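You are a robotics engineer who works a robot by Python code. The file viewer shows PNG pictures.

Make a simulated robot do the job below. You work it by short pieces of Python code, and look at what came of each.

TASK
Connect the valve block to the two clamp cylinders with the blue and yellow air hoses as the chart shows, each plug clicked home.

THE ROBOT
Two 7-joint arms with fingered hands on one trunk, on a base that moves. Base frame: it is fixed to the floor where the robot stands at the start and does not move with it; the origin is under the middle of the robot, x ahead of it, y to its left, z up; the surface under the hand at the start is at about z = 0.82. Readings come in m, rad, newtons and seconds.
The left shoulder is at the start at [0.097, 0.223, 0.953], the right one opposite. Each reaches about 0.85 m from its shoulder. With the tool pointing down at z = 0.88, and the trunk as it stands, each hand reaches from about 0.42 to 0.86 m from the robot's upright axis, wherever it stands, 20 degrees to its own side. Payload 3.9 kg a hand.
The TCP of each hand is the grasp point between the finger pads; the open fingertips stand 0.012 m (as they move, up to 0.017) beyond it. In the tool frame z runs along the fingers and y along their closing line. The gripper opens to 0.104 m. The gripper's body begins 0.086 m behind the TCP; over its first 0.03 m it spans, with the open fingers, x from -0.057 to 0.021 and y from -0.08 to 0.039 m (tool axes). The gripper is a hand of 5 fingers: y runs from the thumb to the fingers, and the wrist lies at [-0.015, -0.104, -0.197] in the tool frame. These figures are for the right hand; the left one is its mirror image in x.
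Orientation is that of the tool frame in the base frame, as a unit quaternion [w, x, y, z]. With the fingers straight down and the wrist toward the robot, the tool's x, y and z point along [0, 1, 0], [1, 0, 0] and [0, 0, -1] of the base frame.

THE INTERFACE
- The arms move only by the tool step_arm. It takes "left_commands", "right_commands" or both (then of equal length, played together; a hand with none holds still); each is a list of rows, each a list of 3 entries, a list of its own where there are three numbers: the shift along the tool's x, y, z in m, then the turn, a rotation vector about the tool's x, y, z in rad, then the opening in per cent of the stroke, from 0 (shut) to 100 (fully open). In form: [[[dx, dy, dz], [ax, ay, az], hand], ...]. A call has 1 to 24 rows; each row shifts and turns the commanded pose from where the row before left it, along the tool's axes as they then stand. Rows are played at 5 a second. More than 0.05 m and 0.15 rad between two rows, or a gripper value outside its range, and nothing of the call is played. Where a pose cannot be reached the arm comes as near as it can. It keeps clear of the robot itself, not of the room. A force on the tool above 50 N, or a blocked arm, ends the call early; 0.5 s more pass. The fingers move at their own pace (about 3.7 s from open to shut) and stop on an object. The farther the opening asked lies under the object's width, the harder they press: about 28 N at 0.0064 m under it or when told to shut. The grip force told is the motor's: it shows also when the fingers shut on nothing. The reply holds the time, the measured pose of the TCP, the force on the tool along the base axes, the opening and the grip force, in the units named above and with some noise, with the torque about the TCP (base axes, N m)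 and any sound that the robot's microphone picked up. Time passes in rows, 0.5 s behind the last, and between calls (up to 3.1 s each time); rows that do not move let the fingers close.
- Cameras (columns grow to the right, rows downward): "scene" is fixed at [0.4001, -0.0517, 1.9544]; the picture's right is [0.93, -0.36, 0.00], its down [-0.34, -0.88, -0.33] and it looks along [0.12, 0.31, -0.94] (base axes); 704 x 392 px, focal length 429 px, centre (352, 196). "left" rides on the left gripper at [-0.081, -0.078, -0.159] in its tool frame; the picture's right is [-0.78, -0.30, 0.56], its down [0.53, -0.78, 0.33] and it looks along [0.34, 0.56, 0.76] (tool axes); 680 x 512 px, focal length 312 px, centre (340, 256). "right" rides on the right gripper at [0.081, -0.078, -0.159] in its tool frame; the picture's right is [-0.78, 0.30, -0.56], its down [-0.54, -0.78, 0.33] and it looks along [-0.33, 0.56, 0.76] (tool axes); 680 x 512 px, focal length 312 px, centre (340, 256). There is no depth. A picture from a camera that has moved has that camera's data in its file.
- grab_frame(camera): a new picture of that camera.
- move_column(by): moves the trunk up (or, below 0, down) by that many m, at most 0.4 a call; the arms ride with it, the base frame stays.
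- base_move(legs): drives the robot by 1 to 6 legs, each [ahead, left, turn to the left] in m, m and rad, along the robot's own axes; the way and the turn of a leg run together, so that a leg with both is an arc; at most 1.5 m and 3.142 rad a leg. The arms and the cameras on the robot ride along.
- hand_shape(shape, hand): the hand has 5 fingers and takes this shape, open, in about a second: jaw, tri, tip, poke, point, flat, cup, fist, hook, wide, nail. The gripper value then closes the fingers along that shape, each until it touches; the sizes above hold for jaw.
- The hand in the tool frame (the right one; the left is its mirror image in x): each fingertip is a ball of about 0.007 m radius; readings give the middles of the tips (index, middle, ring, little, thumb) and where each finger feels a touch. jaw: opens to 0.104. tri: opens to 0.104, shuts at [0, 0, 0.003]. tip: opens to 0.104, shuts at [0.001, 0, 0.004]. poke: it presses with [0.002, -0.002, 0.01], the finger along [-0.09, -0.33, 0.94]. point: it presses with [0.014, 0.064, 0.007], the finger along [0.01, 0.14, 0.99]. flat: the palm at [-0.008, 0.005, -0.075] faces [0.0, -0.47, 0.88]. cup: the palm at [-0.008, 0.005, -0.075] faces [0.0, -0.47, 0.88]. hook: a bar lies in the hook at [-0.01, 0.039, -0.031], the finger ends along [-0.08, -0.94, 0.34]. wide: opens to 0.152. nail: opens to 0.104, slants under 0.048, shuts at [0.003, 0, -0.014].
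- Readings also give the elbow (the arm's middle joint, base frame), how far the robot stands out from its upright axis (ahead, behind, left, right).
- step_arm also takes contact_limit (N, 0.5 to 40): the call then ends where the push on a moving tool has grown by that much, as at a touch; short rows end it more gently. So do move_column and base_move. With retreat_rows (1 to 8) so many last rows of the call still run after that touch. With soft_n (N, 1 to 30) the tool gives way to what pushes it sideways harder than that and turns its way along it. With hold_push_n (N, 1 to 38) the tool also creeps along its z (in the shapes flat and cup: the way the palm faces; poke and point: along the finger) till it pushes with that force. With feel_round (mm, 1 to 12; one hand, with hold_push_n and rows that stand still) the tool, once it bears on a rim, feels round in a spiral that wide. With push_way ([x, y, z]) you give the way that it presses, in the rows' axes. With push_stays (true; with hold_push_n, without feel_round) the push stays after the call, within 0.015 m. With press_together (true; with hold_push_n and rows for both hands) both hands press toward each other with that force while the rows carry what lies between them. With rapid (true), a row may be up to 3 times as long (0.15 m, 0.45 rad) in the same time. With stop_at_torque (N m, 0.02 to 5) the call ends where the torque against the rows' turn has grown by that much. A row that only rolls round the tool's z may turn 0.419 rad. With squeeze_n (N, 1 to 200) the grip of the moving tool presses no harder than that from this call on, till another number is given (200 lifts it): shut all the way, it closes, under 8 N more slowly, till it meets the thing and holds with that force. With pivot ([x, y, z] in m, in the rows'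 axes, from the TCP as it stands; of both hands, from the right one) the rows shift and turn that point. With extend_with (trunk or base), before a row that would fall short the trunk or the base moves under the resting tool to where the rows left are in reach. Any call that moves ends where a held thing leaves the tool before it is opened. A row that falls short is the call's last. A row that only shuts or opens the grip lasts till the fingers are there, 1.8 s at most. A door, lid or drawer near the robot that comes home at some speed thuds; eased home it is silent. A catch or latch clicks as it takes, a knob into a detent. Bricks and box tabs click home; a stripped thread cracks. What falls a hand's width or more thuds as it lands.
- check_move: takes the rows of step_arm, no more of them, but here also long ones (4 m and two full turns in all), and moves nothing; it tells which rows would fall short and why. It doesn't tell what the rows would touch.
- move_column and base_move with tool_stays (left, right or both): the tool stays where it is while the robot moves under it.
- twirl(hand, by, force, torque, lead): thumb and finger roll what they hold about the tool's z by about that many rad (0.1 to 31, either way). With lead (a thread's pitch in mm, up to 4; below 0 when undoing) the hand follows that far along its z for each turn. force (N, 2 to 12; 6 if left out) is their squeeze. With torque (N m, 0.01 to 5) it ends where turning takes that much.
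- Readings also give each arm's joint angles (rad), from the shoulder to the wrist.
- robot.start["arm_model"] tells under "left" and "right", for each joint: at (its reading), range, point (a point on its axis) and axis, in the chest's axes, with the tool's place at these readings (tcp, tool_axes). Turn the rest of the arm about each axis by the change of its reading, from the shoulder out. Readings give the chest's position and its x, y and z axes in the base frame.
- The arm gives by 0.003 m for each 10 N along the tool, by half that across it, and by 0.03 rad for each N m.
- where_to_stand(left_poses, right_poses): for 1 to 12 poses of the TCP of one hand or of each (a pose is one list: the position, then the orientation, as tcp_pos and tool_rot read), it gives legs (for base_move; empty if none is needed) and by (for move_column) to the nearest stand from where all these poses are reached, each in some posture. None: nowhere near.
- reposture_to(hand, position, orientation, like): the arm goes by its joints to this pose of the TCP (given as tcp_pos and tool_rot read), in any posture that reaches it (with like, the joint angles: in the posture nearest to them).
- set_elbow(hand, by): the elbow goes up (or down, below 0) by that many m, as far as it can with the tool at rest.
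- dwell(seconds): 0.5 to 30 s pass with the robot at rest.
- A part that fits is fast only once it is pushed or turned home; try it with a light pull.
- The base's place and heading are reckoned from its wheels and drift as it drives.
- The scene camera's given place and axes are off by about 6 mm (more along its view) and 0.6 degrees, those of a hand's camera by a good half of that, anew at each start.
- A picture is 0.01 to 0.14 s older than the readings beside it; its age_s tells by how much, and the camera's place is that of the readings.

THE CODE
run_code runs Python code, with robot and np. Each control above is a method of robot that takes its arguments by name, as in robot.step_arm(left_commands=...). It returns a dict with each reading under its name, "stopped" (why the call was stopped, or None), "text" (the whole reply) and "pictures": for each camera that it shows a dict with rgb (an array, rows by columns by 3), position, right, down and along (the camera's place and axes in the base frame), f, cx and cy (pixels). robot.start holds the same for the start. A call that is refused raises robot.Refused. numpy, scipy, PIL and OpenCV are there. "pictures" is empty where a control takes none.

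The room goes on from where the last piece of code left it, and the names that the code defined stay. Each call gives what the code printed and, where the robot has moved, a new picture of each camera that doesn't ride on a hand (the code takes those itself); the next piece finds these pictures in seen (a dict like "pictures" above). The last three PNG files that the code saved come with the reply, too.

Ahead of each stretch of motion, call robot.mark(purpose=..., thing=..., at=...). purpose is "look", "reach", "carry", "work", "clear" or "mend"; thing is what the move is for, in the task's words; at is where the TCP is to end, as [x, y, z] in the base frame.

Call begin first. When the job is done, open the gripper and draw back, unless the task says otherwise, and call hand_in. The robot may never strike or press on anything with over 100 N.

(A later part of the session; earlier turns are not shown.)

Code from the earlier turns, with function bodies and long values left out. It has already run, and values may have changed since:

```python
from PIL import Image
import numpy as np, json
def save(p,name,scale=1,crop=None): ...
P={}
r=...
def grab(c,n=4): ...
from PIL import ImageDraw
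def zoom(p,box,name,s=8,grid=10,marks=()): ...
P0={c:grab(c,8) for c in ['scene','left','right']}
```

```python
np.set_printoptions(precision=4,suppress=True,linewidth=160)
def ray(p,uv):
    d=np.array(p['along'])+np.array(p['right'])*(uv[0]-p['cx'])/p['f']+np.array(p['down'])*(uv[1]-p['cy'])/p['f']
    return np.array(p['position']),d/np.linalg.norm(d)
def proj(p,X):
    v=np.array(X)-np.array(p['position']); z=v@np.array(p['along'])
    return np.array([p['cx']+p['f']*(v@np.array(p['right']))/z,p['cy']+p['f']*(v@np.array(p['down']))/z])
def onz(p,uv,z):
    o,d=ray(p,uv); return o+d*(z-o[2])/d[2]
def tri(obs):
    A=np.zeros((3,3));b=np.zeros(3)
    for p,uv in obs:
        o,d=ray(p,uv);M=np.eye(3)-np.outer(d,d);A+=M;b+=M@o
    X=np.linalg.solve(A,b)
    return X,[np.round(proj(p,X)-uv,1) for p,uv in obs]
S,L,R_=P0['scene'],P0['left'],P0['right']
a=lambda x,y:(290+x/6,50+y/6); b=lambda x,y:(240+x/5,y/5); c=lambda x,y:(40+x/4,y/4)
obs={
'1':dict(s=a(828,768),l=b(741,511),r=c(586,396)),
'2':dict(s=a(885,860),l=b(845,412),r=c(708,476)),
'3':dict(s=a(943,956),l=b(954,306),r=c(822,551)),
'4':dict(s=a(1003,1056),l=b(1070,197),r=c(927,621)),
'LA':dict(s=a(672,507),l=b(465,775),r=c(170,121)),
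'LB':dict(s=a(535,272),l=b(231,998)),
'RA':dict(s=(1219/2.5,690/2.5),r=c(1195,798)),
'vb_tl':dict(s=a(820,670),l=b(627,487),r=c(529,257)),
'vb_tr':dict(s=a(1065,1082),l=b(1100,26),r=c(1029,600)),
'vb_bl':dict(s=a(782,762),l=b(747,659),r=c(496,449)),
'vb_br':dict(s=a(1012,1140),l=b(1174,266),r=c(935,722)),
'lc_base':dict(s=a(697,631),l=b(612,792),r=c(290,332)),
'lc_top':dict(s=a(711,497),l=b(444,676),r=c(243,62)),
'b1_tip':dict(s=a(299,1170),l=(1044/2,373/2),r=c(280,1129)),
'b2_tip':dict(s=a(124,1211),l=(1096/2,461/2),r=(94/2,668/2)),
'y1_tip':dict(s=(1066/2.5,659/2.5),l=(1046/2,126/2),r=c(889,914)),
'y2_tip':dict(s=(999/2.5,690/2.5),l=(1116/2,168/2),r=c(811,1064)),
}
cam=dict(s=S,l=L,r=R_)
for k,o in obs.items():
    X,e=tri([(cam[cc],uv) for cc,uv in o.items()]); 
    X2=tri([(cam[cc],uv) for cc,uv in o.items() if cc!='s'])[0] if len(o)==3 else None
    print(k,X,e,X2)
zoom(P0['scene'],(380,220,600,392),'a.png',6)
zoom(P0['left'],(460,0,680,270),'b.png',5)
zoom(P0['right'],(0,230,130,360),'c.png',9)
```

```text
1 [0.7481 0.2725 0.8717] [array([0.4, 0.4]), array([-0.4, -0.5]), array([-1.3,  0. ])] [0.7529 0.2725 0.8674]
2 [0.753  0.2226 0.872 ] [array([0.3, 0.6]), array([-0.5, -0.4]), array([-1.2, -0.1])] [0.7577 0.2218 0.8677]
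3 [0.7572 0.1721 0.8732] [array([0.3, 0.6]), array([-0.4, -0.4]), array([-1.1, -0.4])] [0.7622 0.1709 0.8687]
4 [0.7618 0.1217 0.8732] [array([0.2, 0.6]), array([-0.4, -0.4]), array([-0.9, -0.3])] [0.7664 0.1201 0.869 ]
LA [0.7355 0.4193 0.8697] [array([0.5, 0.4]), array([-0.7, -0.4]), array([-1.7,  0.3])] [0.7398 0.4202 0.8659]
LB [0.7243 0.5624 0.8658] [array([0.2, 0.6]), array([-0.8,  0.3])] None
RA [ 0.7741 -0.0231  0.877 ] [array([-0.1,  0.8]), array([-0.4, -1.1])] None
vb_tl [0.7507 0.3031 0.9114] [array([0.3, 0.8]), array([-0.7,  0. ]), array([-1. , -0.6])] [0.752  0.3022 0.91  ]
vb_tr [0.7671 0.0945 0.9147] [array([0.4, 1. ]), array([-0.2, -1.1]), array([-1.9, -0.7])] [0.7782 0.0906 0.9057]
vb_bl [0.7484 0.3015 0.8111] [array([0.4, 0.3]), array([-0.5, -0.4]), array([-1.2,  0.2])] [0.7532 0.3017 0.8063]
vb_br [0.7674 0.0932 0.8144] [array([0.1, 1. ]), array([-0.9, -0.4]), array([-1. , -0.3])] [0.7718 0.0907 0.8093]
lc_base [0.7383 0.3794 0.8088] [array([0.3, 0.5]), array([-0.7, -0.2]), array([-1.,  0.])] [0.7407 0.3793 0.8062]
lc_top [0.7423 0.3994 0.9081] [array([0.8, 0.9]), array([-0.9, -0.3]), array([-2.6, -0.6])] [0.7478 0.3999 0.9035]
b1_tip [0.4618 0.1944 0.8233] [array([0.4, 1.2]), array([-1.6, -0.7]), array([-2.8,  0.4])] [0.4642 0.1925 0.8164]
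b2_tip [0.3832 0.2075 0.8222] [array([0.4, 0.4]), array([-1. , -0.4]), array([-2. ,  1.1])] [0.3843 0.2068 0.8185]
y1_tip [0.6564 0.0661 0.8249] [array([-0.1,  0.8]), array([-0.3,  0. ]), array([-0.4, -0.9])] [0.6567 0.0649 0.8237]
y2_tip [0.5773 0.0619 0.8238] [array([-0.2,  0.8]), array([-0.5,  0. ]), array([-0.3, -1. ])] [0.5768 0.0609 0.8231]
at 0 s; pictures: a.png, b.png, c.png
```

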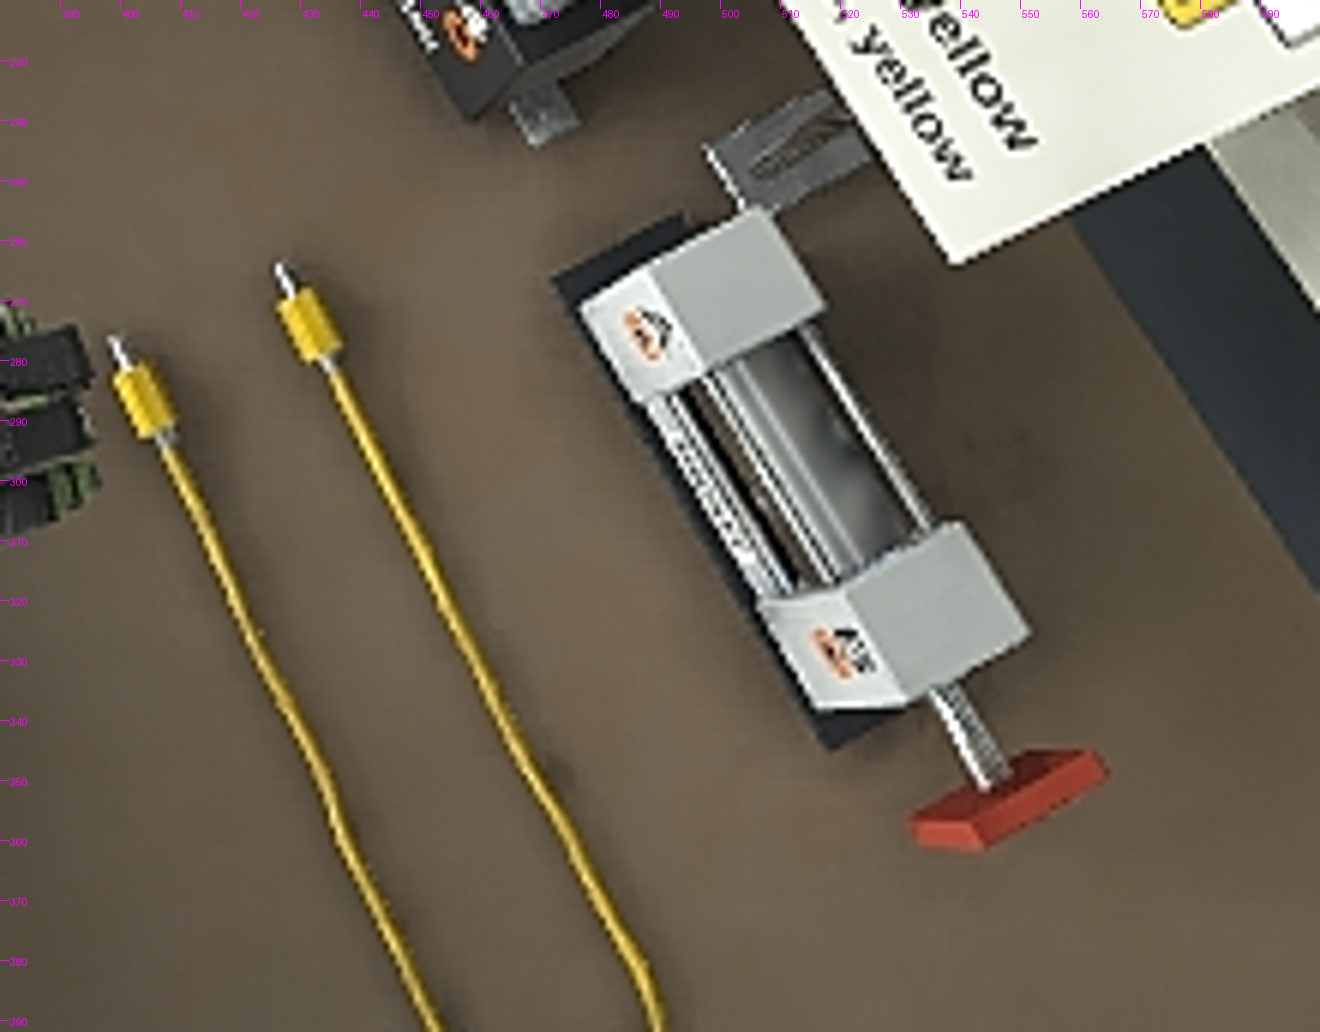

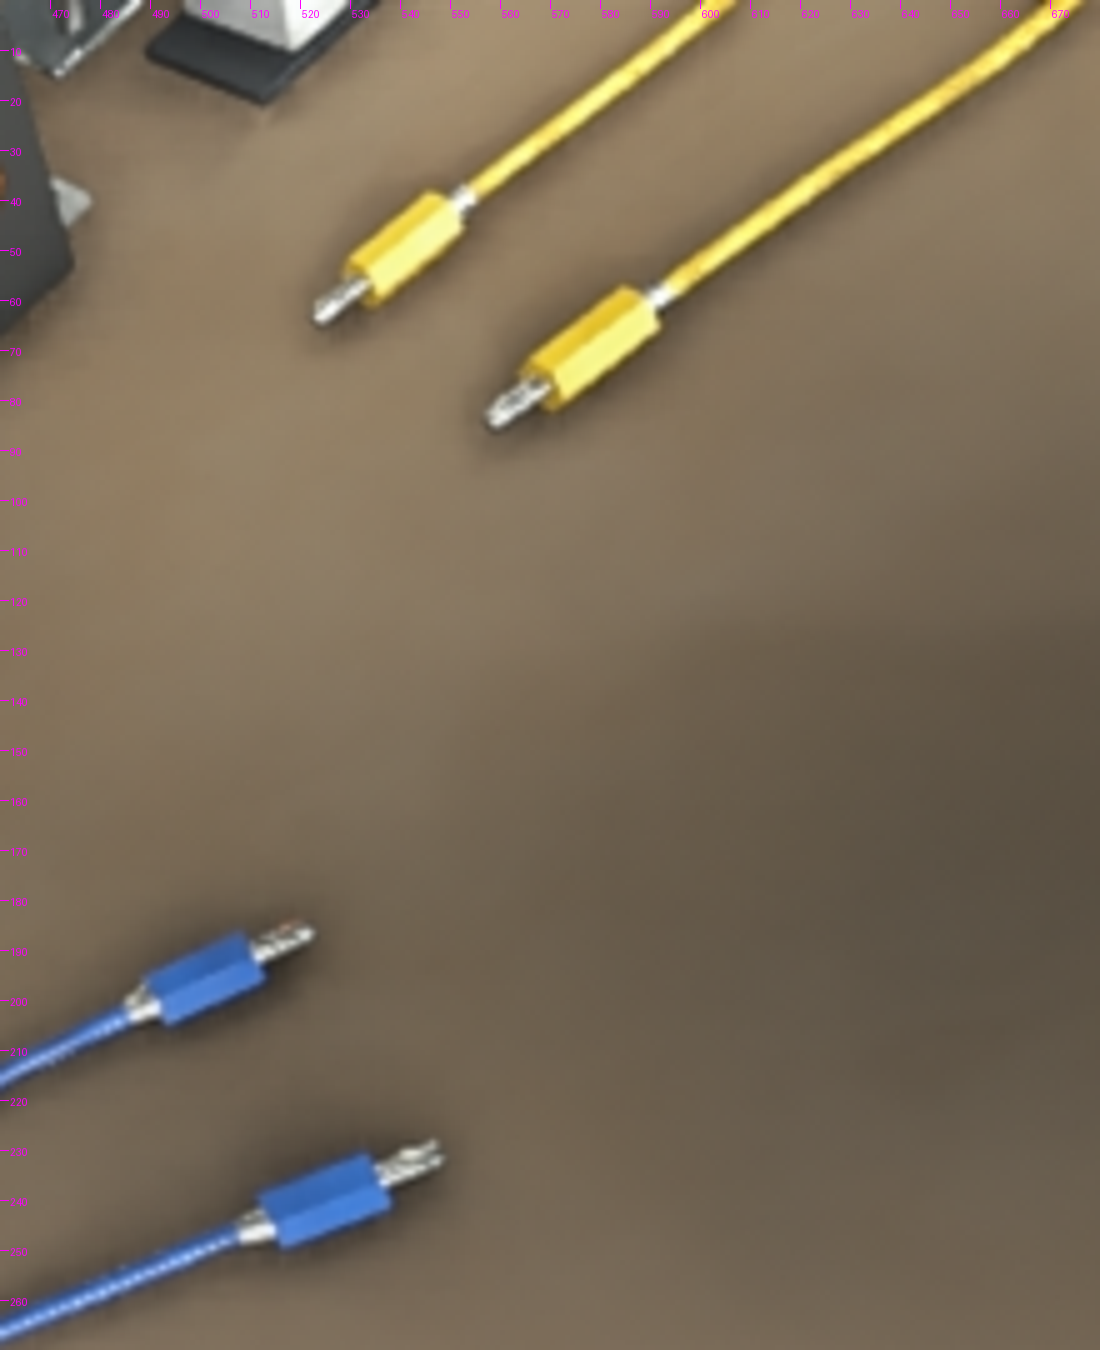

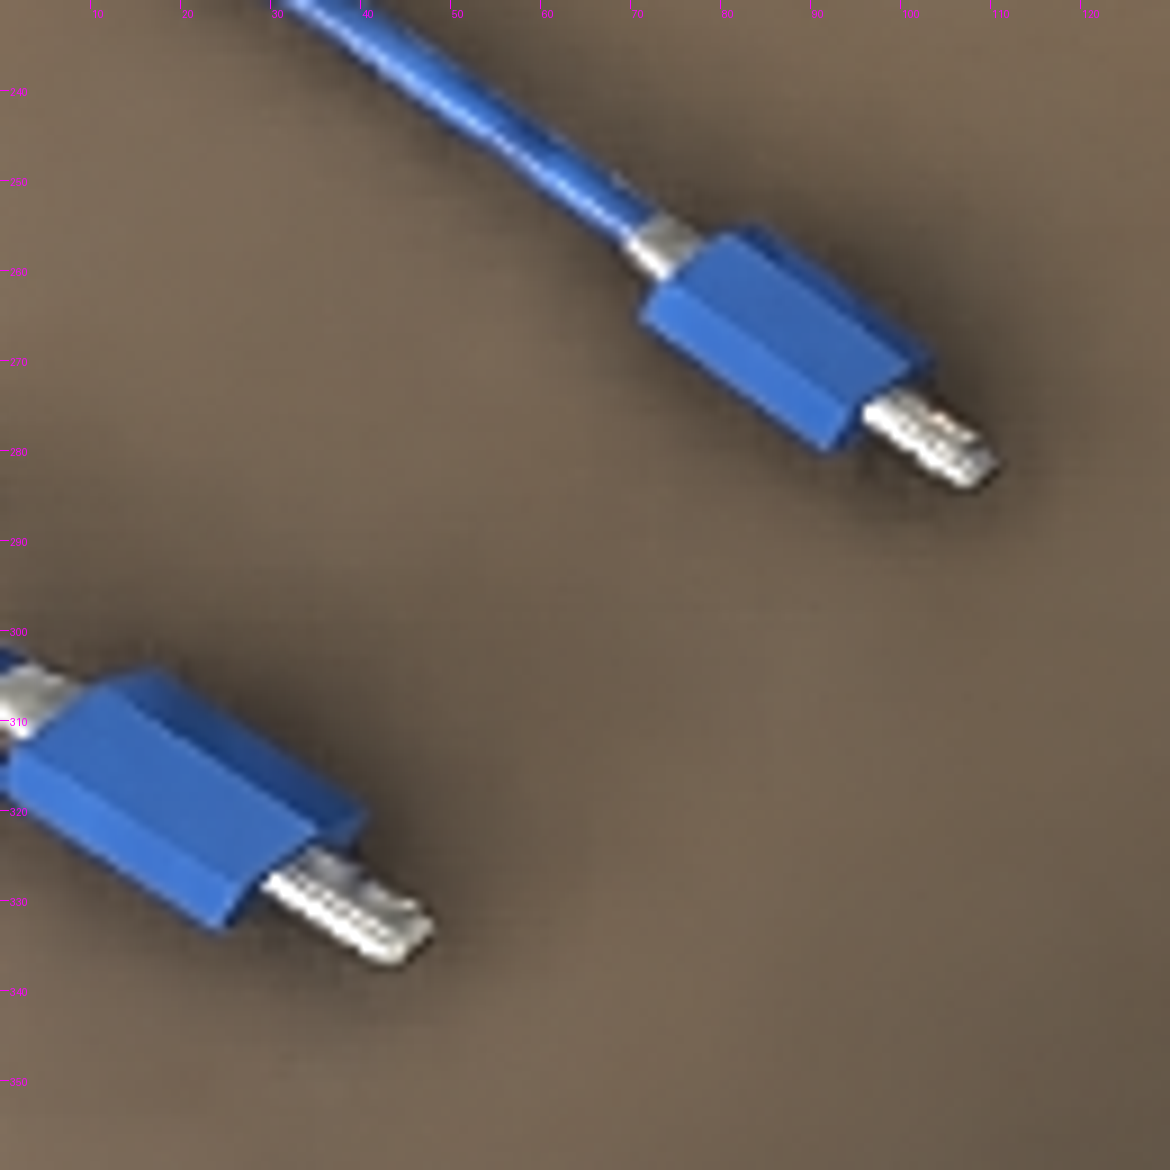

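```python
from scipy.spatial.transform import Rotation as Rot
from scipy.optimize import least_squares
def adj(p,e):
    # e: 3 shift (cam axes), 3 rotvec (cam axes)
    Rm=np.array([p['right'],p['down'],p['along']]).T
    U,_,Vt=np.linalg.svd(Rm);Rm=U@Vt
    q=dict(p);q['position']=np.array(p['position'])+Rm@e[:3];R2=Rm@Rot.from_rotvec(e[3:6]).as_matrix()
    q['right'],q['down'],q['along']=R2.T
    return q
a2=lambda x,y:(380+x/6,220+y/6); b2=lambda x,y:(460+x/5,y/5); c2=lambda x,y:(x/9,230+y/9)
obs['RA']['s']=a2(645,334); obs['RB']=dict(s=a2(833,652))
obs['b1_tip']=dict(s=a(299,1170),l=b2(312,931),r=c2(985,474))
obs['b2_tip']=dict(s=a(124,1211),l=b2(441,1152),r=c2(415,944))
obs['y1_tip']=dict(s=a2(279,264),l=b2(319,317),r=c(890,915))
obs['y2_tip']=dict(s=a2(113,338),l=b2(492,420),r=c(812,1064))
obs['rc_base']=dict(s=a2(551,281),l=b2(263,104),r=c(1068,817))
obs['ch_bl']=dict(s=a(845,285),l=b(218,595))
obs['ch_br']=dict(s=a2(955,265),r=(773/2,304/2))
names=list(obs)
X0={k:(tri([(cam[cc],uv) for cc,uv in o.items()])[0] if len(o)>1 else onz(S,o['s'],0.875)) for k,o in obs.items()}
ports=['LB','LA','1','2','3','4','RA','RB']
def res(x):
    E={'s':x[0:6],'l':x[6:12],'r':x[12:18]};X=dict(zip(names,x[21:].reshape(-1,3)));zt,zp,zq=x[18:21]
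    C={k:adj(cam[k],E[k]) for k in E};r=[]
    for k,o in obs.items():
        w=1/0.25 if k in ports else 1/0.6
        for cc,uv in o.items(): r+=list((proj(C[cc],X[k])-uv)*w)
    r+=list(E['s']/np.array([.005,.005,.01,.008,.008,.008]))
    for k in 'lr': r+=list(E[k]/np.array([.003,.003,.004,.005,.005,.005]))
    for k in ports: r.append((X[k][2]-zp)/0.0003)
    for k in ['vb_bl','vb_br','lc_base','rc_base']: r.append((X[k][2]-zt)/0.001)
    for k in ['b1_tip','b2_tip','y1_tip','y2_tip']: r.append((X[k][2]-zq)/0.001)
    r.append((zq-zt-0.009)/0.001)
    return np.array(r)
x0=np.r_[np.zeros(18),.812,.872,.821,np.concatenate([X0[k] for k in names])]
so=least_squares(res,x0);x=so.x
print(so.cost,x[:18].reshape(3,6),x[18:21]);cov=np.linalg.inv(so.jac.T@so.jac);print(np.sqrt(np.diag(cov))[:24])
XL=dict(zip(names,x[21:].reshape(-1,3)))
for k in names:print(k,XL[k])
ECAM={'scene':x[0:6].copy(),'left':x[6:12].copy(),'right':x[12:18].copy()}
Sc,Lc,Rc=[adj(P0[k],ECAM[k]) for k in ['scene','left','right']]
zt=x[18]
for nm,uv in dict(tl=(474/2.5,243/2.5),te=(676/2.5,715/2.5),te2=(850/2.5,975/2.5),tb=(990/2.5,33/2.5),tb2=(1605/2.5,975/2.5)).items():print(nm,onz(Sc,uv,zt))
for uv in [(0,972/2),(400/2,1020/2),(907/2,1020/2),(913/2,760/2)]:print('r',onz(Rc,uv,zt))
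pl={'YL1':(a(155,223),a(260,211)),'YL2':(a(147,371),a(252,367)),'B1a':(a(378,493),a(480,540)),'B1b':(a(303,627),a(396,683)),'B2a':(a(280,1060),a(299,1170)),'B2b':(a(107,1097),a(124,1211)),'YRa':(a2(331,371),a2(279,264)),'YRb':(a2(168,446),a2(113,338))}
for k,(u,v) in pl.items():
    A,B=onz(Sc,u,zt+.009),onz(Sc,v,zt+.009);print(k,A,B,np.linalg.norm(A-B),np.degrees(np.arctan2(*(B-A)[1::-1])))
# hex corners from the right camera
for nm,uv,h in [('t1',c2(729,233),.017),('t2',c2(912,366),.017),('t3',c2(850,414),.017),('t4',c2(667,281),.017),('s1',c2(639,317),.0085),('s2',c2(828,453),.0085),('s3',c2(756,224),.0085),('s4',c2(935,357),.0085),('tip',c2(985,474),.0085),('f',c2(640,229),.0085)]:
    print(nm,onz(Rc,uv,zt+h))
hose=[(790,216),(690,229),(570,229),(540,240),(530,265),(545,286),(600,286),(700,281),(785,280)]
H=np.array([onz(Sc,np.array(u)/2.5,zt+.003) for u in hose]);print(H,np.linalg.norm(np.diff(H,axis=0),axis=1).sum())
```

```text
14.25715953929165 [[-0.0008  0.001  -0.0029 -0.0007  0.0004 -0.0003]
 [-0.0001 -0.0006 -0.0003 -0.0001 -0.0048  0.0059]
 [-0.0008 -0.0002  0.0004  0.0005 -0.0032 -0.0023]] [0.8114 0.8714 0.8205]
[0.0043 0.004  0.008  0.0038 0.0043 0.0038 0.0025 0.0027 0.0027 0.0035 0.0033 0.0029 0.0024 0.0024 0.003  0.0037 0.0034 0.0032 0.007  0.0064 0.0069 0.0064
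 0.0029 0.0064]
1 [0.7475 0.2733 0.8714]
2 [0.7526 0.2233 0.8714]
3 [0.7576 0.1728 0.8715]
4 [0.7622 0.1223 0.8714]
LA [0.7338 0.4192 0.8714]
LB [0.7216 0.5598 0.8713]
RA [ 0.7765 -0.0233  0.8714]
vb_tl [0.7488 0.3031 0.9122]
vb_tr [0.7685 0.0945 0.9117]
vb_bl [0.7475 0.3023 0.8114]
vb_br [0.7683 0.0935 0.8114]
lc_base [0.7358 0.3794 0.8112]
lc_top [0.7412 0.3989 0.9087]
b1_tip [0.4618 0.1944 0.8204]
b2_tip [0.3827 0.2084 0.8204]
y1_tip [0.6571 0.0656 0.8205]
y2_tip [0.5769 0.062  0.8207]
RB [ 0.7893 -0.1641  0.8714]
rc_base [0.7698 0.015  0.8114]
ch_bl [0.8255 0.4587 0.9519]
ch_br [ 0.8729 -0.045   0.9551]
tl [0.1939 0.7984 0.8114]
te [0.2519 0.1617 0.8114]
te2 [ 0.3345 -0.1392  0.8114]
tb [0.9118 0.8648 0.8114]
tb2 [ 1.0228 -0.4061  0.8114]
r [0.2521 0.1521 0.8114]
r [ 0.2755 -0.0436  0.8114]
r [ 0.3745 -0.501   0.8114]
r [ 0.6099 -0.476   0.8114]
YL1 [0.5665 0.6862 0.8204] [0.6192 0.6734 0.8204] 0.05423405202489137 -13.5798436299562
YL2 [0.5338 0.6063 0.8204] [0.5837 0.5894 0.8204] 0.05271718047735931 -18.688157502281715
B1a [0.6171 0.5007 0.8204] [0.6544 0.4587 0.8204] 0.05617918720580291 -48.41150312468976
B1b [0.5571 0.4463 0.8204] [0.5883 0.4026 0.8204] 0.05371536155310991 -54.44173574789921
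B2a [0.4708 0.2476 0.8204] [0.4609 0.1966 0.8204] 0.05192524160647724 -101.04255488121959
B2b [0.3915 0.2597 0.8204] [0.3813 0.2074 0.8204] 0.053265564060511784 -101.04560588900539
YRa [0.6594 0.0141 0.8204] [0.6576 0.0652 0.8204] 0.051053649158736704 91.94827018922916
YRb [0.58   0.0104 0.8204] [0.5762 0.0618 0.8204] 0.051507521979635276 94.28915674289118
t1 [0.4738 0.2364 0.8284]
t2 [0.469  0.2088 0.8284]
t3 [0.4597 0.2105 0.8284]
t4 [0.4646 0.2377 0.8284]
s1 [0.4607 0.2393 0.8199]
s2 [0.4557 0.211  0.8199]
s3 [0.4786 0.237  0.8199]
s4 [0.4736 0.2091 0.8199]
tip [0.4625 0.1944 0.8199]
f [0.471  0.2467 0.8199]
[[0.5688 0.6925 0.8144]
 [0.4476 0.7195 0.8144]
 [0.3097 0.7729 0.8144]
 [0.2711 0.7711 0.8144]
 [0.2505 0.7414 0.8144]
 [0.2598 0.7068 0.8144]
 [0.3217 0.6828 0.8144]
 [0.4365 0.6457 0.8144]
 [0.5329 0.6098 0.8144]] 0.6726005066601144
at 0 s; pictures: none, as the robot has not moved
```

```python
AM=robot.start['arm_model']
def q2R(q): return Rot.from_quat([q[1],q[2],q[3],q[0]]).as_matrix()
def R2q(R):
    q=Rot.from_matrix(R).as_quat();return [float(q[3]),float(q[0]),float(q[1]),float(q[2])]
def rod(a,t):
    K=np.array([[0,-a[2],a[1]],[a[2],0,-a[0]],[-a[1],a[0],0]]);return np.eye(3)+np.sin(t)*K+(1-np.cos(t))*K@K
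MM={h:dict(at=np.array(AM[h]['at']),rg=np.array(AM[h]['range']),pt=np.array(AM[h]['point']),ax=np.array([np.array(v)/np.linalg.norm(v) for v in AM[h]['axis']]),tcp=np.array(AM[h]['tcp']),T=Rot.from_matrix(np.array(AM[h]['tool_axes']).T).as_matrix()) for h in AM}
def chest(r): return np.array(r['chest position']),Rot.from_matrix(np.array(r['chest axes']).T).as_matrix()
def fk(h,q,ch):
    m=MM[h];R=np.eye(3);t=np.zeros(3);pts=[]
    for i in range(7):
        pts.append(R@m['pt'][i]+t)
        Ri=rod(m['ax'][i],q[i]-m['at'][i]);t=t+R@(m['pt'][i]-Ri@m['pt'][i]);R=R@Ri
    return ch[0]+ch[1]@(R@m['tcp']+t),ch[1]@R@m['T'],ch[0]+np.array(pts)@ch[1].T
CH0=chest(robot.start)
for h in MM: print(fk(h,MM[h]['at'],CH0))
def gR(h,head,tilt,roll=0):
    # tool rotation: plug nose heading (deg), fingers leaning toward the nose by tilt, rolled about the plug's axis
    a=np.radians(head);t=np.radians(tilt);n=np.array([np.cos(a),np.sin(a),0]);up=np.array([0,0,1.])
    z=n*np.sin(t)-up*np.cos(t);x=n*np.cos(t)+up*np.sin(t)
    if h=='left':x=-x
    return rod(n,np.radians(roll))@np.array([x,np.cross(z,x),z]).T
def ik(h,p,R,ch,q0,w=0.002):
    m=MM[h];mid=m['rg'].mean(1);hw=(m['rg'][:,1]-m['rg'][:,0])/2
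    def f(q):
        pp,RR,_=fk(h,q,ch);return np.r_[pp-p,0.3*Rot.from_matrix(RR@R.T).as_rotvec(),w*((q-mid)/hw)**3]
    s=least_squares(f,np.clip(q0,m['rg'][:,0]+.011,m['rg'][:,1]-.011),bounds=(m['rg'][:,0]+.01,m['rg'][:,1]-.01),max_nfev=60)
    return s.x,np.linalg.norm(s.fun[:3]),np.linalg.norm(s.fun[3:6])/.3
def follow(h,q,poses,ch,n=6):
    p0,R0,_=fk(h,q,ch)
    for nm,p,R in poses:
        rv=Rot.from_matrix(R@R0.T).as_rotvec()
        for i in range(1,n+1):
            q,ep,er=ik(h,p0+(np.array(p)-p0)*i/n,Rot.from_rotvec(rv*i/n).as_matrix()@R0,ch,q)
        pts=fk(h,q,ch)[2]
        print(nm,np.round(q,2),'err %.4f %.3f'%(ep,er),'elb',np.round(pts[3],2),'wr',np.round(pts[5],2));p0,R0=np.array(p),R
    return q
nn=np.array([np.cos(np.radians(5.4)),np.sin(np.radians(5.4)),0])
PL={}
for k,(u,v) in pl.items():
    A,B=onz(Sc,u,zt+.009),onz(Sc,v,zt+.009);d=(B-A)/np.linalg.norm(B-A);PL[k]=((A+B)/2-0.0035*d,np.degrees(np.arctan2(d[1],d[0])))
for tilt in [0,15]:
    print('tilt',tilt)
    follow('right',MM['right']['at'],[(k,PL[k][0],gR('right',PL[k][1],tilt)) for k in ['YRa','YRb']]+[(k,XL[k]-0.015*nn,gR('right',5.4,tilt)) for k in ['1','4','RA','RB']],CH0)
    follow('left',MM['left']['at'],[(k,PL[k][0],gR('left',PL[k][1],tilt)) for k in ['B2b','B2a','B1b','B1a','YL2','YL1']]+[(k,XL[k]-0.015*nn,gR('left',5.4,tilt)) for k in ['LB','LA','1','3','RA']],CH0)
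zoom(P0['right'],(270,170,530,450),'a.png',5)
zoom(P0['left'],(160,170,420,450),'b.png',5)
```

```text
(array([0.2843, 0.3834, 1.1298]), array([[-0.0006,  1.    ,  0.0006],
       [ 1.    ,  0.0006,  0.0008],
       [ 0.0008,  0.0006, -1.    ]]), array([[ 0.0983,  0.154 ,  0.9528],
       [ 0.0984,  0.2236,  0.9529],
       [ 0.0631,  0.3052,  0.9947],
       [-0.0077,  0.4924,  1.1084],
       [ 0.0493,  0.4726,  1.1866],
       [ 0.1797,  0.3982,  1.327 ],
       [ 0.2128,  0.3982,  1.2832]]))
(array([0.4353, 0.0332, 1.1417]), array([[-0.0005,  1.    , -0.0008],
       [ 1.    ,  0.0005,  0.001 ],
       [ 0.001 , -0.0008, -1.    ]]), array([[ 0.0983, -0.153 ,  0.9529],
       [ 0.0984, -0.2225,  0.9529],
       [ 0.1687, -0.2343,  1.0205],
       [ 0.3292, -0.2432,  1.1851],
       [ 0.3399, -0.1635,  1.2427],
       [ 0.331 ,  0.018 ,  1.339 ],
       [ 0.364 ,  0.018 ,  1.295 ]]))
tilt 0
YRa [ 2.12  0.15 -1.71  1.33 -1.92  1.27 -1.91] err 0.0000 0.000 elb [ 0.42 -0.25  1.03] wr [0.55 0.02 1.02]
YRb [ 2.18  0.25 -1.72  1.69 -1.94  1.34 -1.7 ] err 0.0000 0.000 elb [ 0.41 -0.28  1.04] wr [0.48 0.01 1.02]
1 [ 2.1  -0.39 -1.57  0.63 -1.85  1.77 -0.77] err 0.1658 0.412 elb [ 0.39 -0.08  1.02] wr [0.56 0.17 1.06]
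4 [ 2.09 -0.39 -1.57  0.41 -1.98  1.86 -1.02] err 0.0989 0.244 elb [ 0.39 -0.08  1.01] wr [0.61 0.12 1.06]
RA [ 2.08 -0.38 -1.68  0.13 -2.    1.81 -1.31] err 0.0543 0.134 elb [ 0.39 -0.08  1.01] wr [0.66 0.04 1.06]
RB [ 2.08 -0.18 -1.78  0.13 -1.96  1.75 -1.48] err 0.0317 0.079 elb [ 0.41 -0.15  1.01] wr [ 0.7  -0.07  1.06]
B2b [ 0.2   2.08  0.28  2.5   1.48 -0.86  1.03] err 0.0201 0.050 elb [0.14 0.51 1.11] wr [0.32 0.28 1.03]
B2a [-0.29  2.05  0.73  2.36  1.32 -0.97  1.1 ] err 0.0000 0.000 elb [0.2  0.51 1.08] wr [0.37 0.26 1.02]
B1b [-0.32  2.06  0.58  1.84  1.28 -1.14  1.34] err 0.0000 0.000 elb [0.21 0.51 1.07] wr [0.48 0.38 1.02]
B1a [-0.53  2.16  0.68  1.47  1.37 -1.08  1.22] err 0.0000 0.000 elb [0.25 0.49 1.07] wr [0.55 0.42 1.02]
YL2 [-0.33  2.06  0.43  1.44  1.34 -1.26  1.49] err 0.0000 0.000 elb [0.21 0.51 1.07] wr [0.51 0.5  1.02]
YL1 [-0.63  2.16  0.57  0.93  1.5  -1.16  1.25] err 0.0000 0.000 elb [0.26 0.49 1.05] wr [0.55 0.58 1.02]
LB [-1.07  2.56  1.57  0.46  0.9  -1.65  1.44] err 0.0216 0.054 elb [0.38 0.39 1.01] wr [0.67 0.45 1.06]
LA [-1.07  2.56  1.57  0.87  0.98 -1.87  1.78] err 0.0309 0.076 elb [0.38 0.39 1.01] wr [0.67 0.32 1.06]
1 [-1.06  2.56  1.57  1.22  1.13 -1.94  2.12] err 0.0763 0.186 elb [0.38 0.39 1.01] wr [0.63 0.23 1.06]
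3 [-1.05  2.56  1.57  1.39  1.24 -1.9   2.31] err 0.1208 0.297 elb [0.38 0.39 1.01] wr [0.6  0.19 1.06]
RA [-1.04  2.56  1.57  1.59  1.37 -1.7   2.55] err 0.2226 0.553 elb [0.38 0.39 1.01] wr [0.55 0.14 1.05]
tilt 15
YRa [ 2.04  0.3  -1.62  1.45 -1.95  1.11 -1.82] err 0.0000 0.000 elb [ 0.41 -0.3   1.  ] wr [ 0.56 -0.03  1.01]
YRb [ 2.06  0.41 -1.61  1.79 -2.01  1.2  -1.63] err 0.0000 0.000 elb [ 0.4  -0.33  1.01] wr [ 0.48 -0.04  1.01]
1 [ 2.08 -0.39 -1.57  0.7  -2.    1.7  -0.64] err 0.1438 0.357 elb [ 0.39 -0.08  1.01] wr [0.54 0.18 1.04]
4 [ 2.07 -0.39 -1.57  0.48 -2.1   1.77 -0.85] err 0.0717 0.178 elb [ 0.39 -0.08  1.01] wr [0.59 0.14 1.05]
RA [ 2.07 -0.39 -1.65  0.14 -2.1   1.7  -1.15] err 0.0228 0.057 elb [ 0.39 -0.08  1.01] wr [0.66 0.06 1.05]
RB [ 2.09 -0.11 -1.81  0.29 -1.95  1.65 -1.25] err 0.0002 0.000 elb [ 0.42 -0.17  1.01] wr [ 0.7  -0.07  1.06]
B2b [ 1.87  1.59 -1.29  2.5   1.52 -1.1   0.86] err 0.0056 0.014 elb [0.11 0.55 0.96] wr [0.3  0.33 1.01]
B2a [ 1.63  1.34 -1.08  2.29  1.4  -1.16  0.88] err 0.0000 0.000 elb [0.19 0.54 0.94] wr [0.38 0.31 1.01]
B1b [ 1.65  1.38 -1.13  1.88  1.11 -1.29  1.22] err 0.0000 0.000 elb [0.18 0.54 0.94] wr [0.45 0.42 1.01]
B1a [ 1.72  1.23 -1.18  1.54  1.07 -1.26  1.12] err 0.0000 0.000 elb [0.22 0.53 0.94] wr [0.51 0.46 1.01]
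YL2 [ 1.66  1.43 -1.15  1.58  0.94 -1.42  1.46] err 0.0000 0.000 elb [0.16 0.55 0.95] wr [0.46 0.52 1.01]
YL1 [ 1.73  1.27 -1.16  1.15  0.9  -1.33  1.28] err 0.0000 0.000 elb [0.21 0.53 0.94] wr [0.5  0.59 1.01]
LB [ 2.02  0.71 -1.42  0.69  0.79 -1.59  1.65] err 0.0000 0.000 elb [0.36 0.42 0.99] wr [0.65 0.45 1.06]
LA [ 2.13  0.59 -1.72  0.93  1.05 -1.72  1.99] err 0.0000 0.000 elb [0.37 0.39 1.02] wr [0.66 0.31 1.06]
1 [ 2.17  0.28 -1.84  0.84  1.23 -1.79  2.19] err 0.0000 0.000 elb [0.41 0.3  1.04] wr [0.68 0.16 1.06]
3 [ 2.1  -0.03 -1.73  0.5   1.13 -1.84  2.15] err 0.0000 0.000 elb [0.42 0.2  1.02] wr [0.69 0.06 1.06]
RA [ 2.06 -0.39 -1.57  0.27  1.   -1.82  2.25] err 0.0542 0.134 elb [0.39 0.08 1.  ] wr [ 0.64 -0.09  1.05]
at 0 s; pictures: a.png, b.png
```

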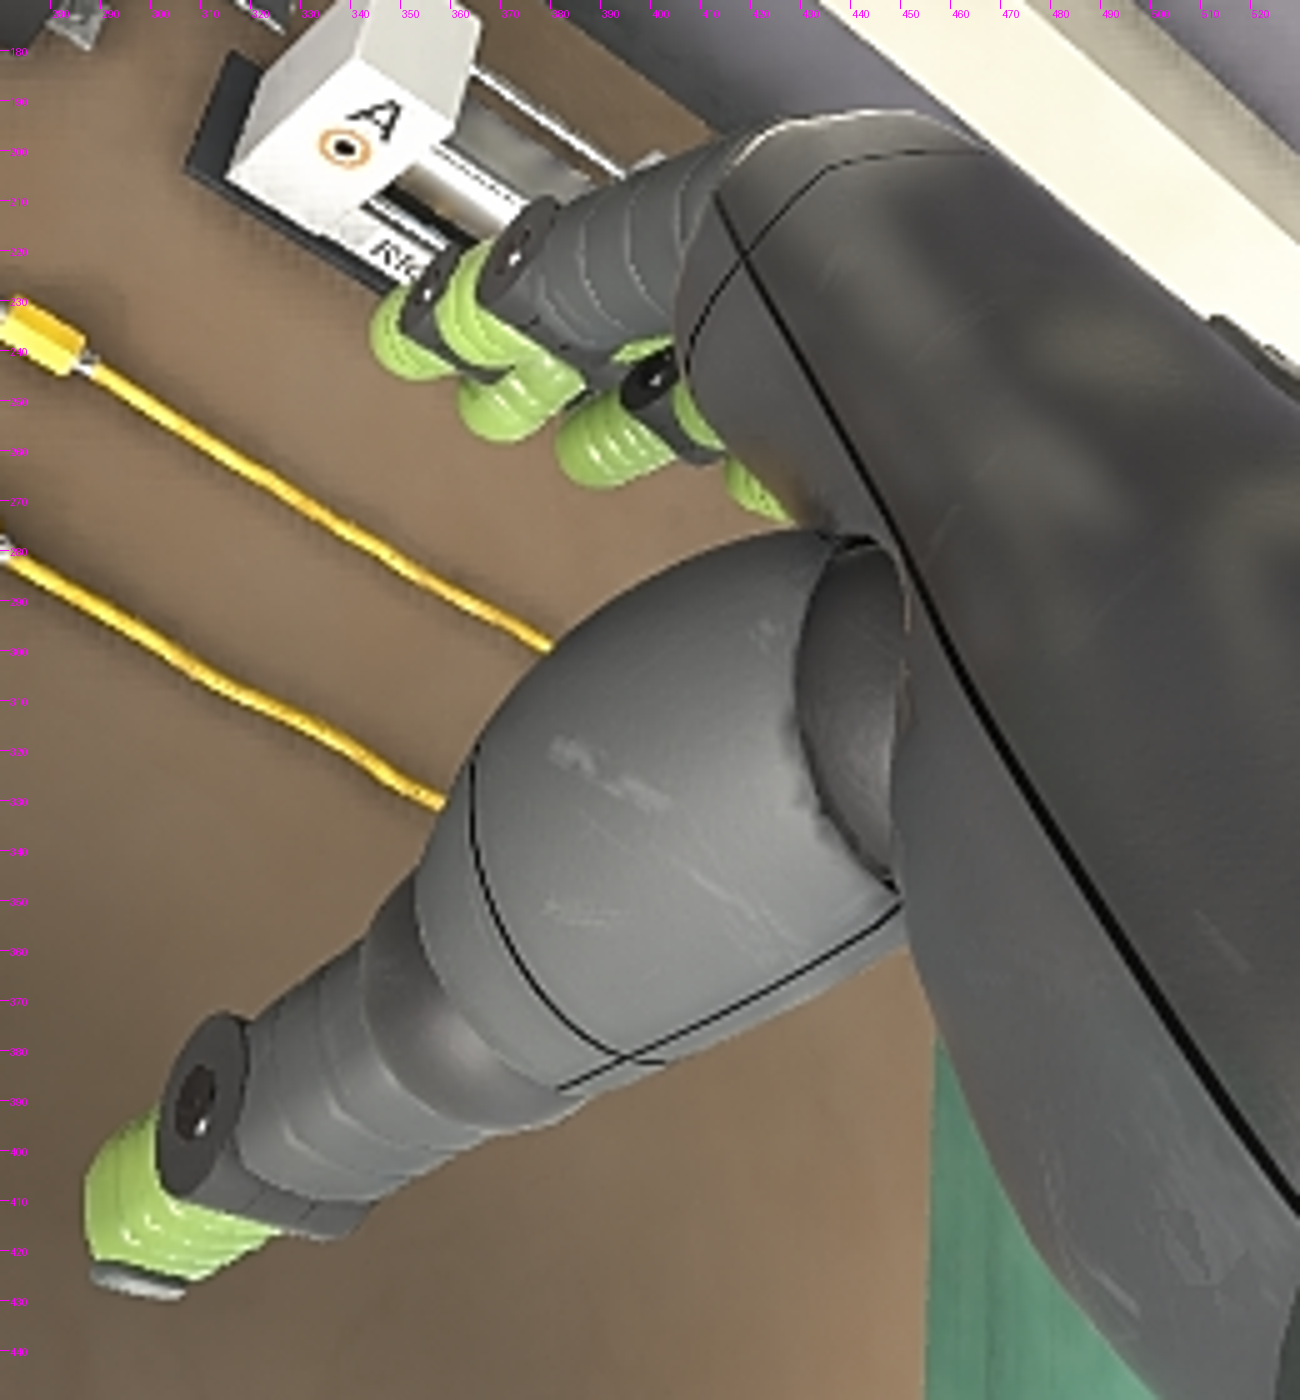

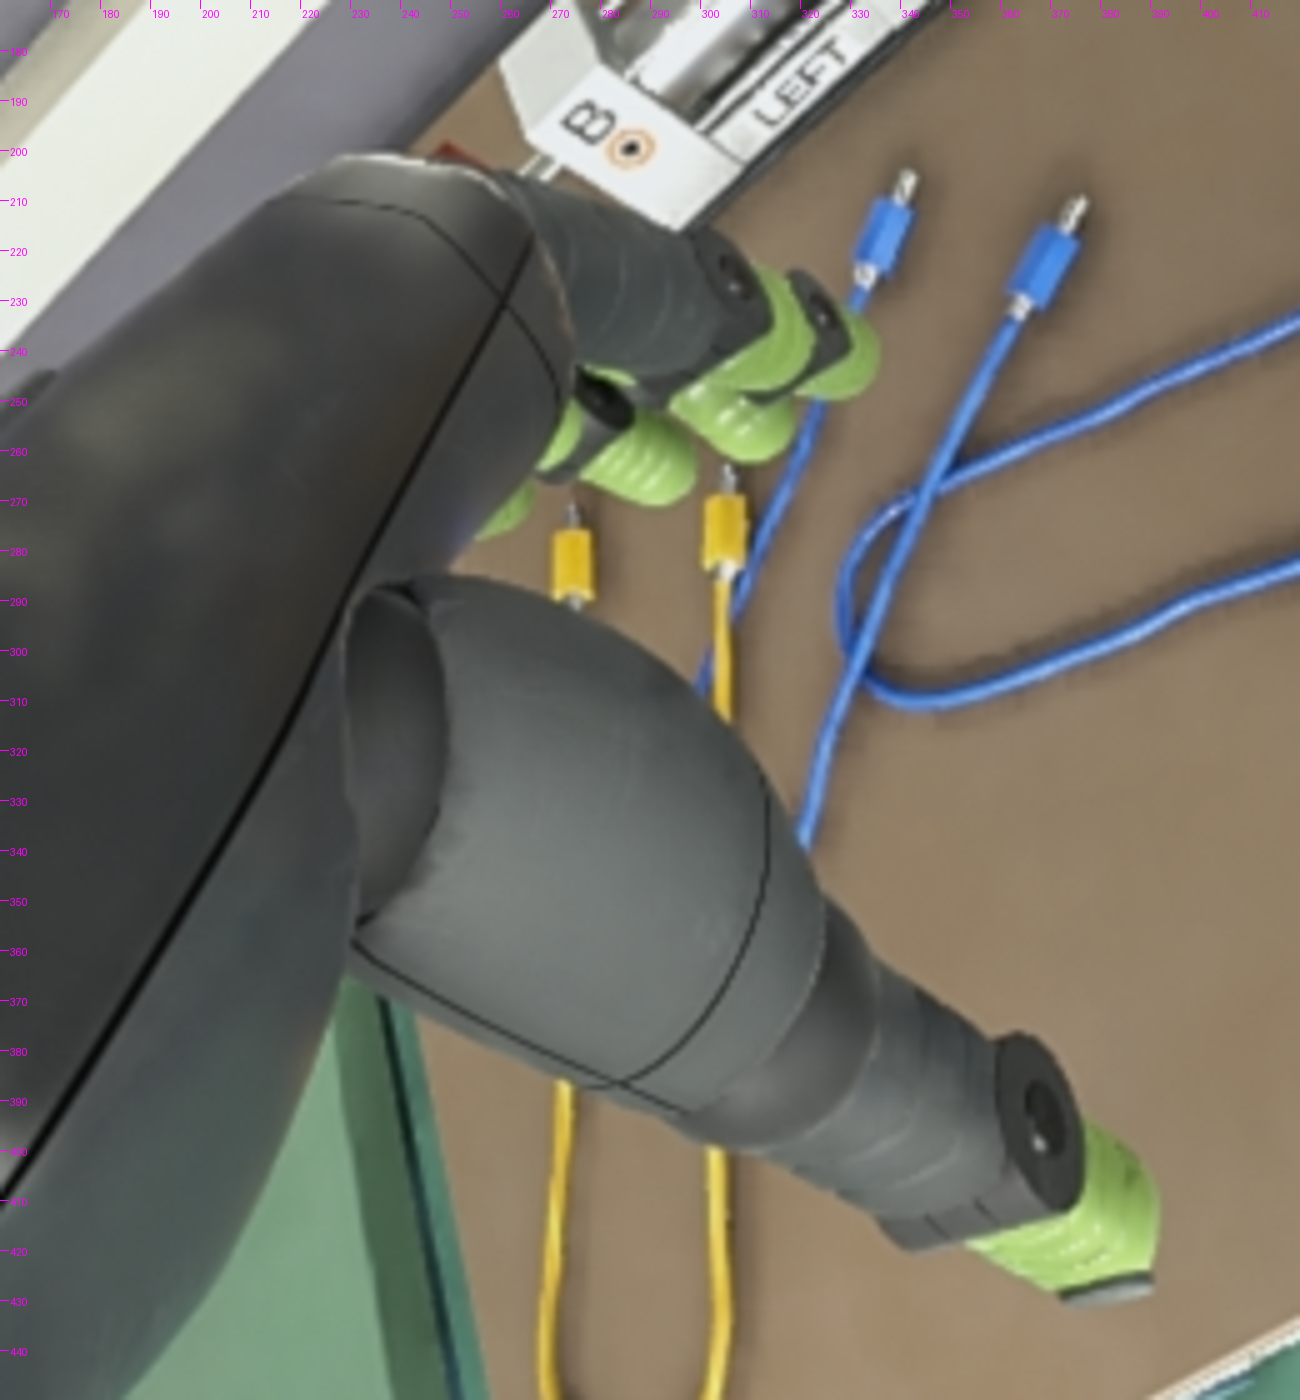

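```python
qR=np.array([2.04,0.3,-1.62,1.45,-1.95,1.11,-1.82]);qL=np.array([1.72,1.23,-1.18,1.54,1.07,-1.26,1.12])
for tilt in [12]:
  for roll in [20,35,50]:
    print('tilt',tilt,'roll',roll)
    follow('right',qR,[(k,XL[k]-0.015*nn,gR('right',5.4,tilt,roll)) for k in ['RB','RA','4']],CH0,3)
    follow('left',qL,[(k,XL[k]-0.015*nn,gR('left',5.4,tilt,-roll)) for k in ['LB','LA','1','2','3','4','RA']],CH0,3)
def pose(p,R): return [float(v) for v in p]+R2q(R)
for roll in [0,30,45]:
    print(roll,robot.where_to_stand(right_poses=[pose(PL[k][0],gR('right',PL[k][1],12)) for k in ['YRa','YRb']]+[pose(XL[k]-0.015*nn,gR('right',5.4,12,roll)) for k in ['4','RB']])['text'])
    print(roll,robot.where_to_stand(left_poses=[pose(PL[k][0],gR('left',PL[k][1],12)) for k in ['B2b','B2a','B1b','B1a','YL2','YL1']]+[pose(XL[k]-0.015*nn,gR('left',5.4,12,-roll)) for k in ['LB','LA','1','3','RA']])['text'])
for uv in [(1236/2,800/2),(1255/2,715/2),(1320/2,655/2),(1280/2,920/2)]:
    print([onz(Lc,uv,z) for z in (0.15,0.3)])
print(tri([(Lc,(1330/2,858/2)),(Sc,(628/2.5,788/2.5))]))
zoom(P0['scene'],(40,180,400,392),'a.png',4)
```

```text
tilt 12 roll 20
RB [ 2.1  -0.07 -1.69  0.14 -1.73  1.62 -1.39] err 0.0038 0.010 elb [ 0.42 -0.18  1.02] wr [ 0.71 -0.14  1.08]
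RA [ 2.1  -0.29 -1.62  0.13 -1.78  1.65 -1.19] err 0.0178 0.044 elb [ 0.4  -0.11  1.02] wr [ 0.68 -0.01  1.08]
4 [ 2.1  -0.39 -1.57  0.31 -1.79  1.64 -0.9 ] err 0.0525 0.130 elb [ 0.39 -0.08  1.02] wr [0.62 0.1  1.07]
LB [ 2.1   0.54 -1.33  0.13  1.01 -1.52  1.32] err 0.0083 0.020 elb [0.38 0.38 1.02] wr [0.64 0.51 1.08]
LA [ 2.13  0.6  -1.62  0.72  1.3  -1.67  1.83] err 0.0000 0.000 elb [0.37 0.39 1.02] wr [0.67 0.38 1.09]
1 [ 2.16  0.39 -1.72  0.79  1.43 -1.71  2.11] err 0.0000 0.000 elb [0.4  0.33 1.04] wr [0.68 0.23 1.09]
2 [ 2.16  0.28 -1.72  0.72  1.45 -1.72  2.16] err 0.0000 0.000 elb [0.41 0.29 1.04] wr [0.69 0.18 1.09]
3 [ 2.14  0.14 -1.69  0.6   1.43 -1.74  2.17] err 0.0000 0.000 elb [0.42 0.25 1.03] wr [0.69 0.13 1.09]
4 [ 2.1  -0.06 -1.56  0.35  1.29 -1.76  2.11] err 0.0001 0.000 elb [0.42 0.18 1.02] wr [0.69 0.08 1.09]
RA [ 2.08 -0.37 -1.26  0.13  1.   -1.71  2.2 ] err 0.0364 0.090 elb [0.39 0.09 1.02] wr [ 0.66 -0.04  1.07]
tilt 12 roll 35
RB [ 2.1   0.02 -1.6   0.14 -1.57  1.6  -1.43] err 0.0041 0.010 elb [ 0.42 -0.21  1.02] wr [ 0.71 -0.19  1.09]
RA [ 2.1  -0.2  -1.54  0.13 -1.61  1.6  -1.21] err 0.0102 0.025 elb [ 0.41 -0.14  1.02] wr [ 0.69 -0.06  1.08]
4 [ 2.1  -0.39 -1.57  0.17 -1.58  1.54 -0.97] err 0.0362 0.089 elb [ 0.39 -0.08  1.02] wr [0.65 0.07 1.07]
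LB [ 2.1   0.62 -1.3   0.13  1.22 -1.57  1.3 ] err 0.0234 0.058 elb [0.37 0.4  1.02] wr [0.62 0.56 1.08]
LA [ 2.1   0.62 -1.51  0.56  1.46 -1.65  1.72] err 0.0000 0.000 elb [0.37 0.4  1.01] wr [0.66 0.44 1.09]
1 [ 2.13  0.5  -1.61  0.8   1.56 -1.64  2.09] err 0.0000 0.000 elb [0.39 0.36 1.02] wr [0.68 0.29 1.09]
2 [ 2.13  0.4  -1.61  0.79  1.57 -1.64  2.16] err 0.0000 0.000 elb [0.4  0.33 1.03] wr [0.68 0.24 1.09]
3 [ 2.12  0.29 -1.6   0.73  1.57 -1.64  2.22] err 0.0000 0.000 elb [0.41 0.3  1.03] wr [0.69 0.19 1.09]
4 [ 2.11  0.16 -1.57  0.62  1.55 -1.65  2.24] err 0.0000 0.000 elb [0.42 0.26 1.03] wr [0.69 0.14 1.09]
RA [ 2.08 -0.3  -1.25  0.13  1.21 -1.62  2.2 ] err 0.0197 0.049 elb [0.4  0.11 1.02] wr [0.68 0.   1.08]
tilt 12 roll 50
RB [ 2.07  0.11 -1.52  0.13 -1.4   1.59 -1.46] err 0.0056 0.014 elb [ 0.42 -0.24  1.01] wr [ 0.72 -0.25  1.07]
RA [ 2.07 -0.11 -1.45  0.14 -1.46  1.55 -1.24] err 0.0039 0.010 elb [ 0.42 -0.17  1.01] wr [ 0.71 -0.11  1.07]
4 [ 2.07 -0.34 -1.46  0.13 -1.46  1.46 -1.03] err 0.0226 0.055 elb [ 0.39 -0.09  1.01] wr [0.67 0.02 1.06]
LB [ 2.07  0.69 -1.16  0.13  1.33 -1.63  1.29] err 0.0389 0.097 elb [0.36 0.42 1.01] wr [0.6  0.6  1.06]
LA [ 2.06  0.56 -1.27  0.26  1.47 -1.69  1.54] err 0.0002 0.000 elb [0.38 0.38 1.01] wr [0.66 0.49 1.07]
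1 [ 2.05  0.58 -1.47  0.79  1.69 -1.58  2.04] err 0.0000 0.000 elb [0.38 0.39 1.  ] wr [0.67 0.34 1.07]
2 [ 2.05  0.51 -1.47  0.82  1.69 -1.56  2.14] err 0.0000 0.000 elb [0.39 0.37 1.  ] wr [0.67 0.29 1.07]
3 [ 2.05  0.42 -1.47  0.81  1.68 -1.55  2.22] err 0.0000 0.000 elb [0.4  0.34 1.01] wr [0.68 0.24 1.07]
4 [ 2.05  0.32 -1.46  0.77  1.66 -1.54  2.28] err 0.0000 0.000 elb [0.41 0.31 1.01] wr [0.68 0.19 1.07]
RA [ 2.06 -0.22 -1.26  0.14  1.44 -1.52  2.18] err 0.0039 0.010 elb [0.41 0.13 1.01] wr [0.69 0.05 1.07]
0 legs: [[0.075, 0.225, 0.0], [0.0, 0.0, 0.262]]
by: 0.0
0 legs: [[0.225, -0.075, 0.0], [0.0, 0.0, -0.262]]
by: 0.2
30 legs: [[0.075, 0.0, 0.0], [0.0, 0.0, 0.524]]
by: 0.0
30 legs: [[0.225, -0.075, 0.0], [0.0, 0.0, -0.262]]
by: 0.2
45 legs: [[0.075, 0.0, 0.0], [0.0, 0.0, 0.524]]
by: 0.0
45 legs: [[0.225, -0.075, 0.0], [0.0, 0.0, -0.262]]
by: 0.2
[array([0.1491, 0.2197, 0.15  ]), array([0.1566, 0.2307, 0.3   ])]
[array([0.2274, 0.1383, 0.15  ]), array([0.2247, 0.16  , 0.3   ])]
[array([0.2621, 0.0347, 0.15  ]), array([0.2547, 0.0701, 0.3   ])]
[array([0.0248, 0.2623, 0.15  ]), array([0.0487, 0.2677, 0.3   ])]
(array([0.0782, 0.1878, 0.2516]), [array([0.1, 0.1]), array([ 0.1, -0. ])])
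at 0 s; pictures: scene, a.png
```

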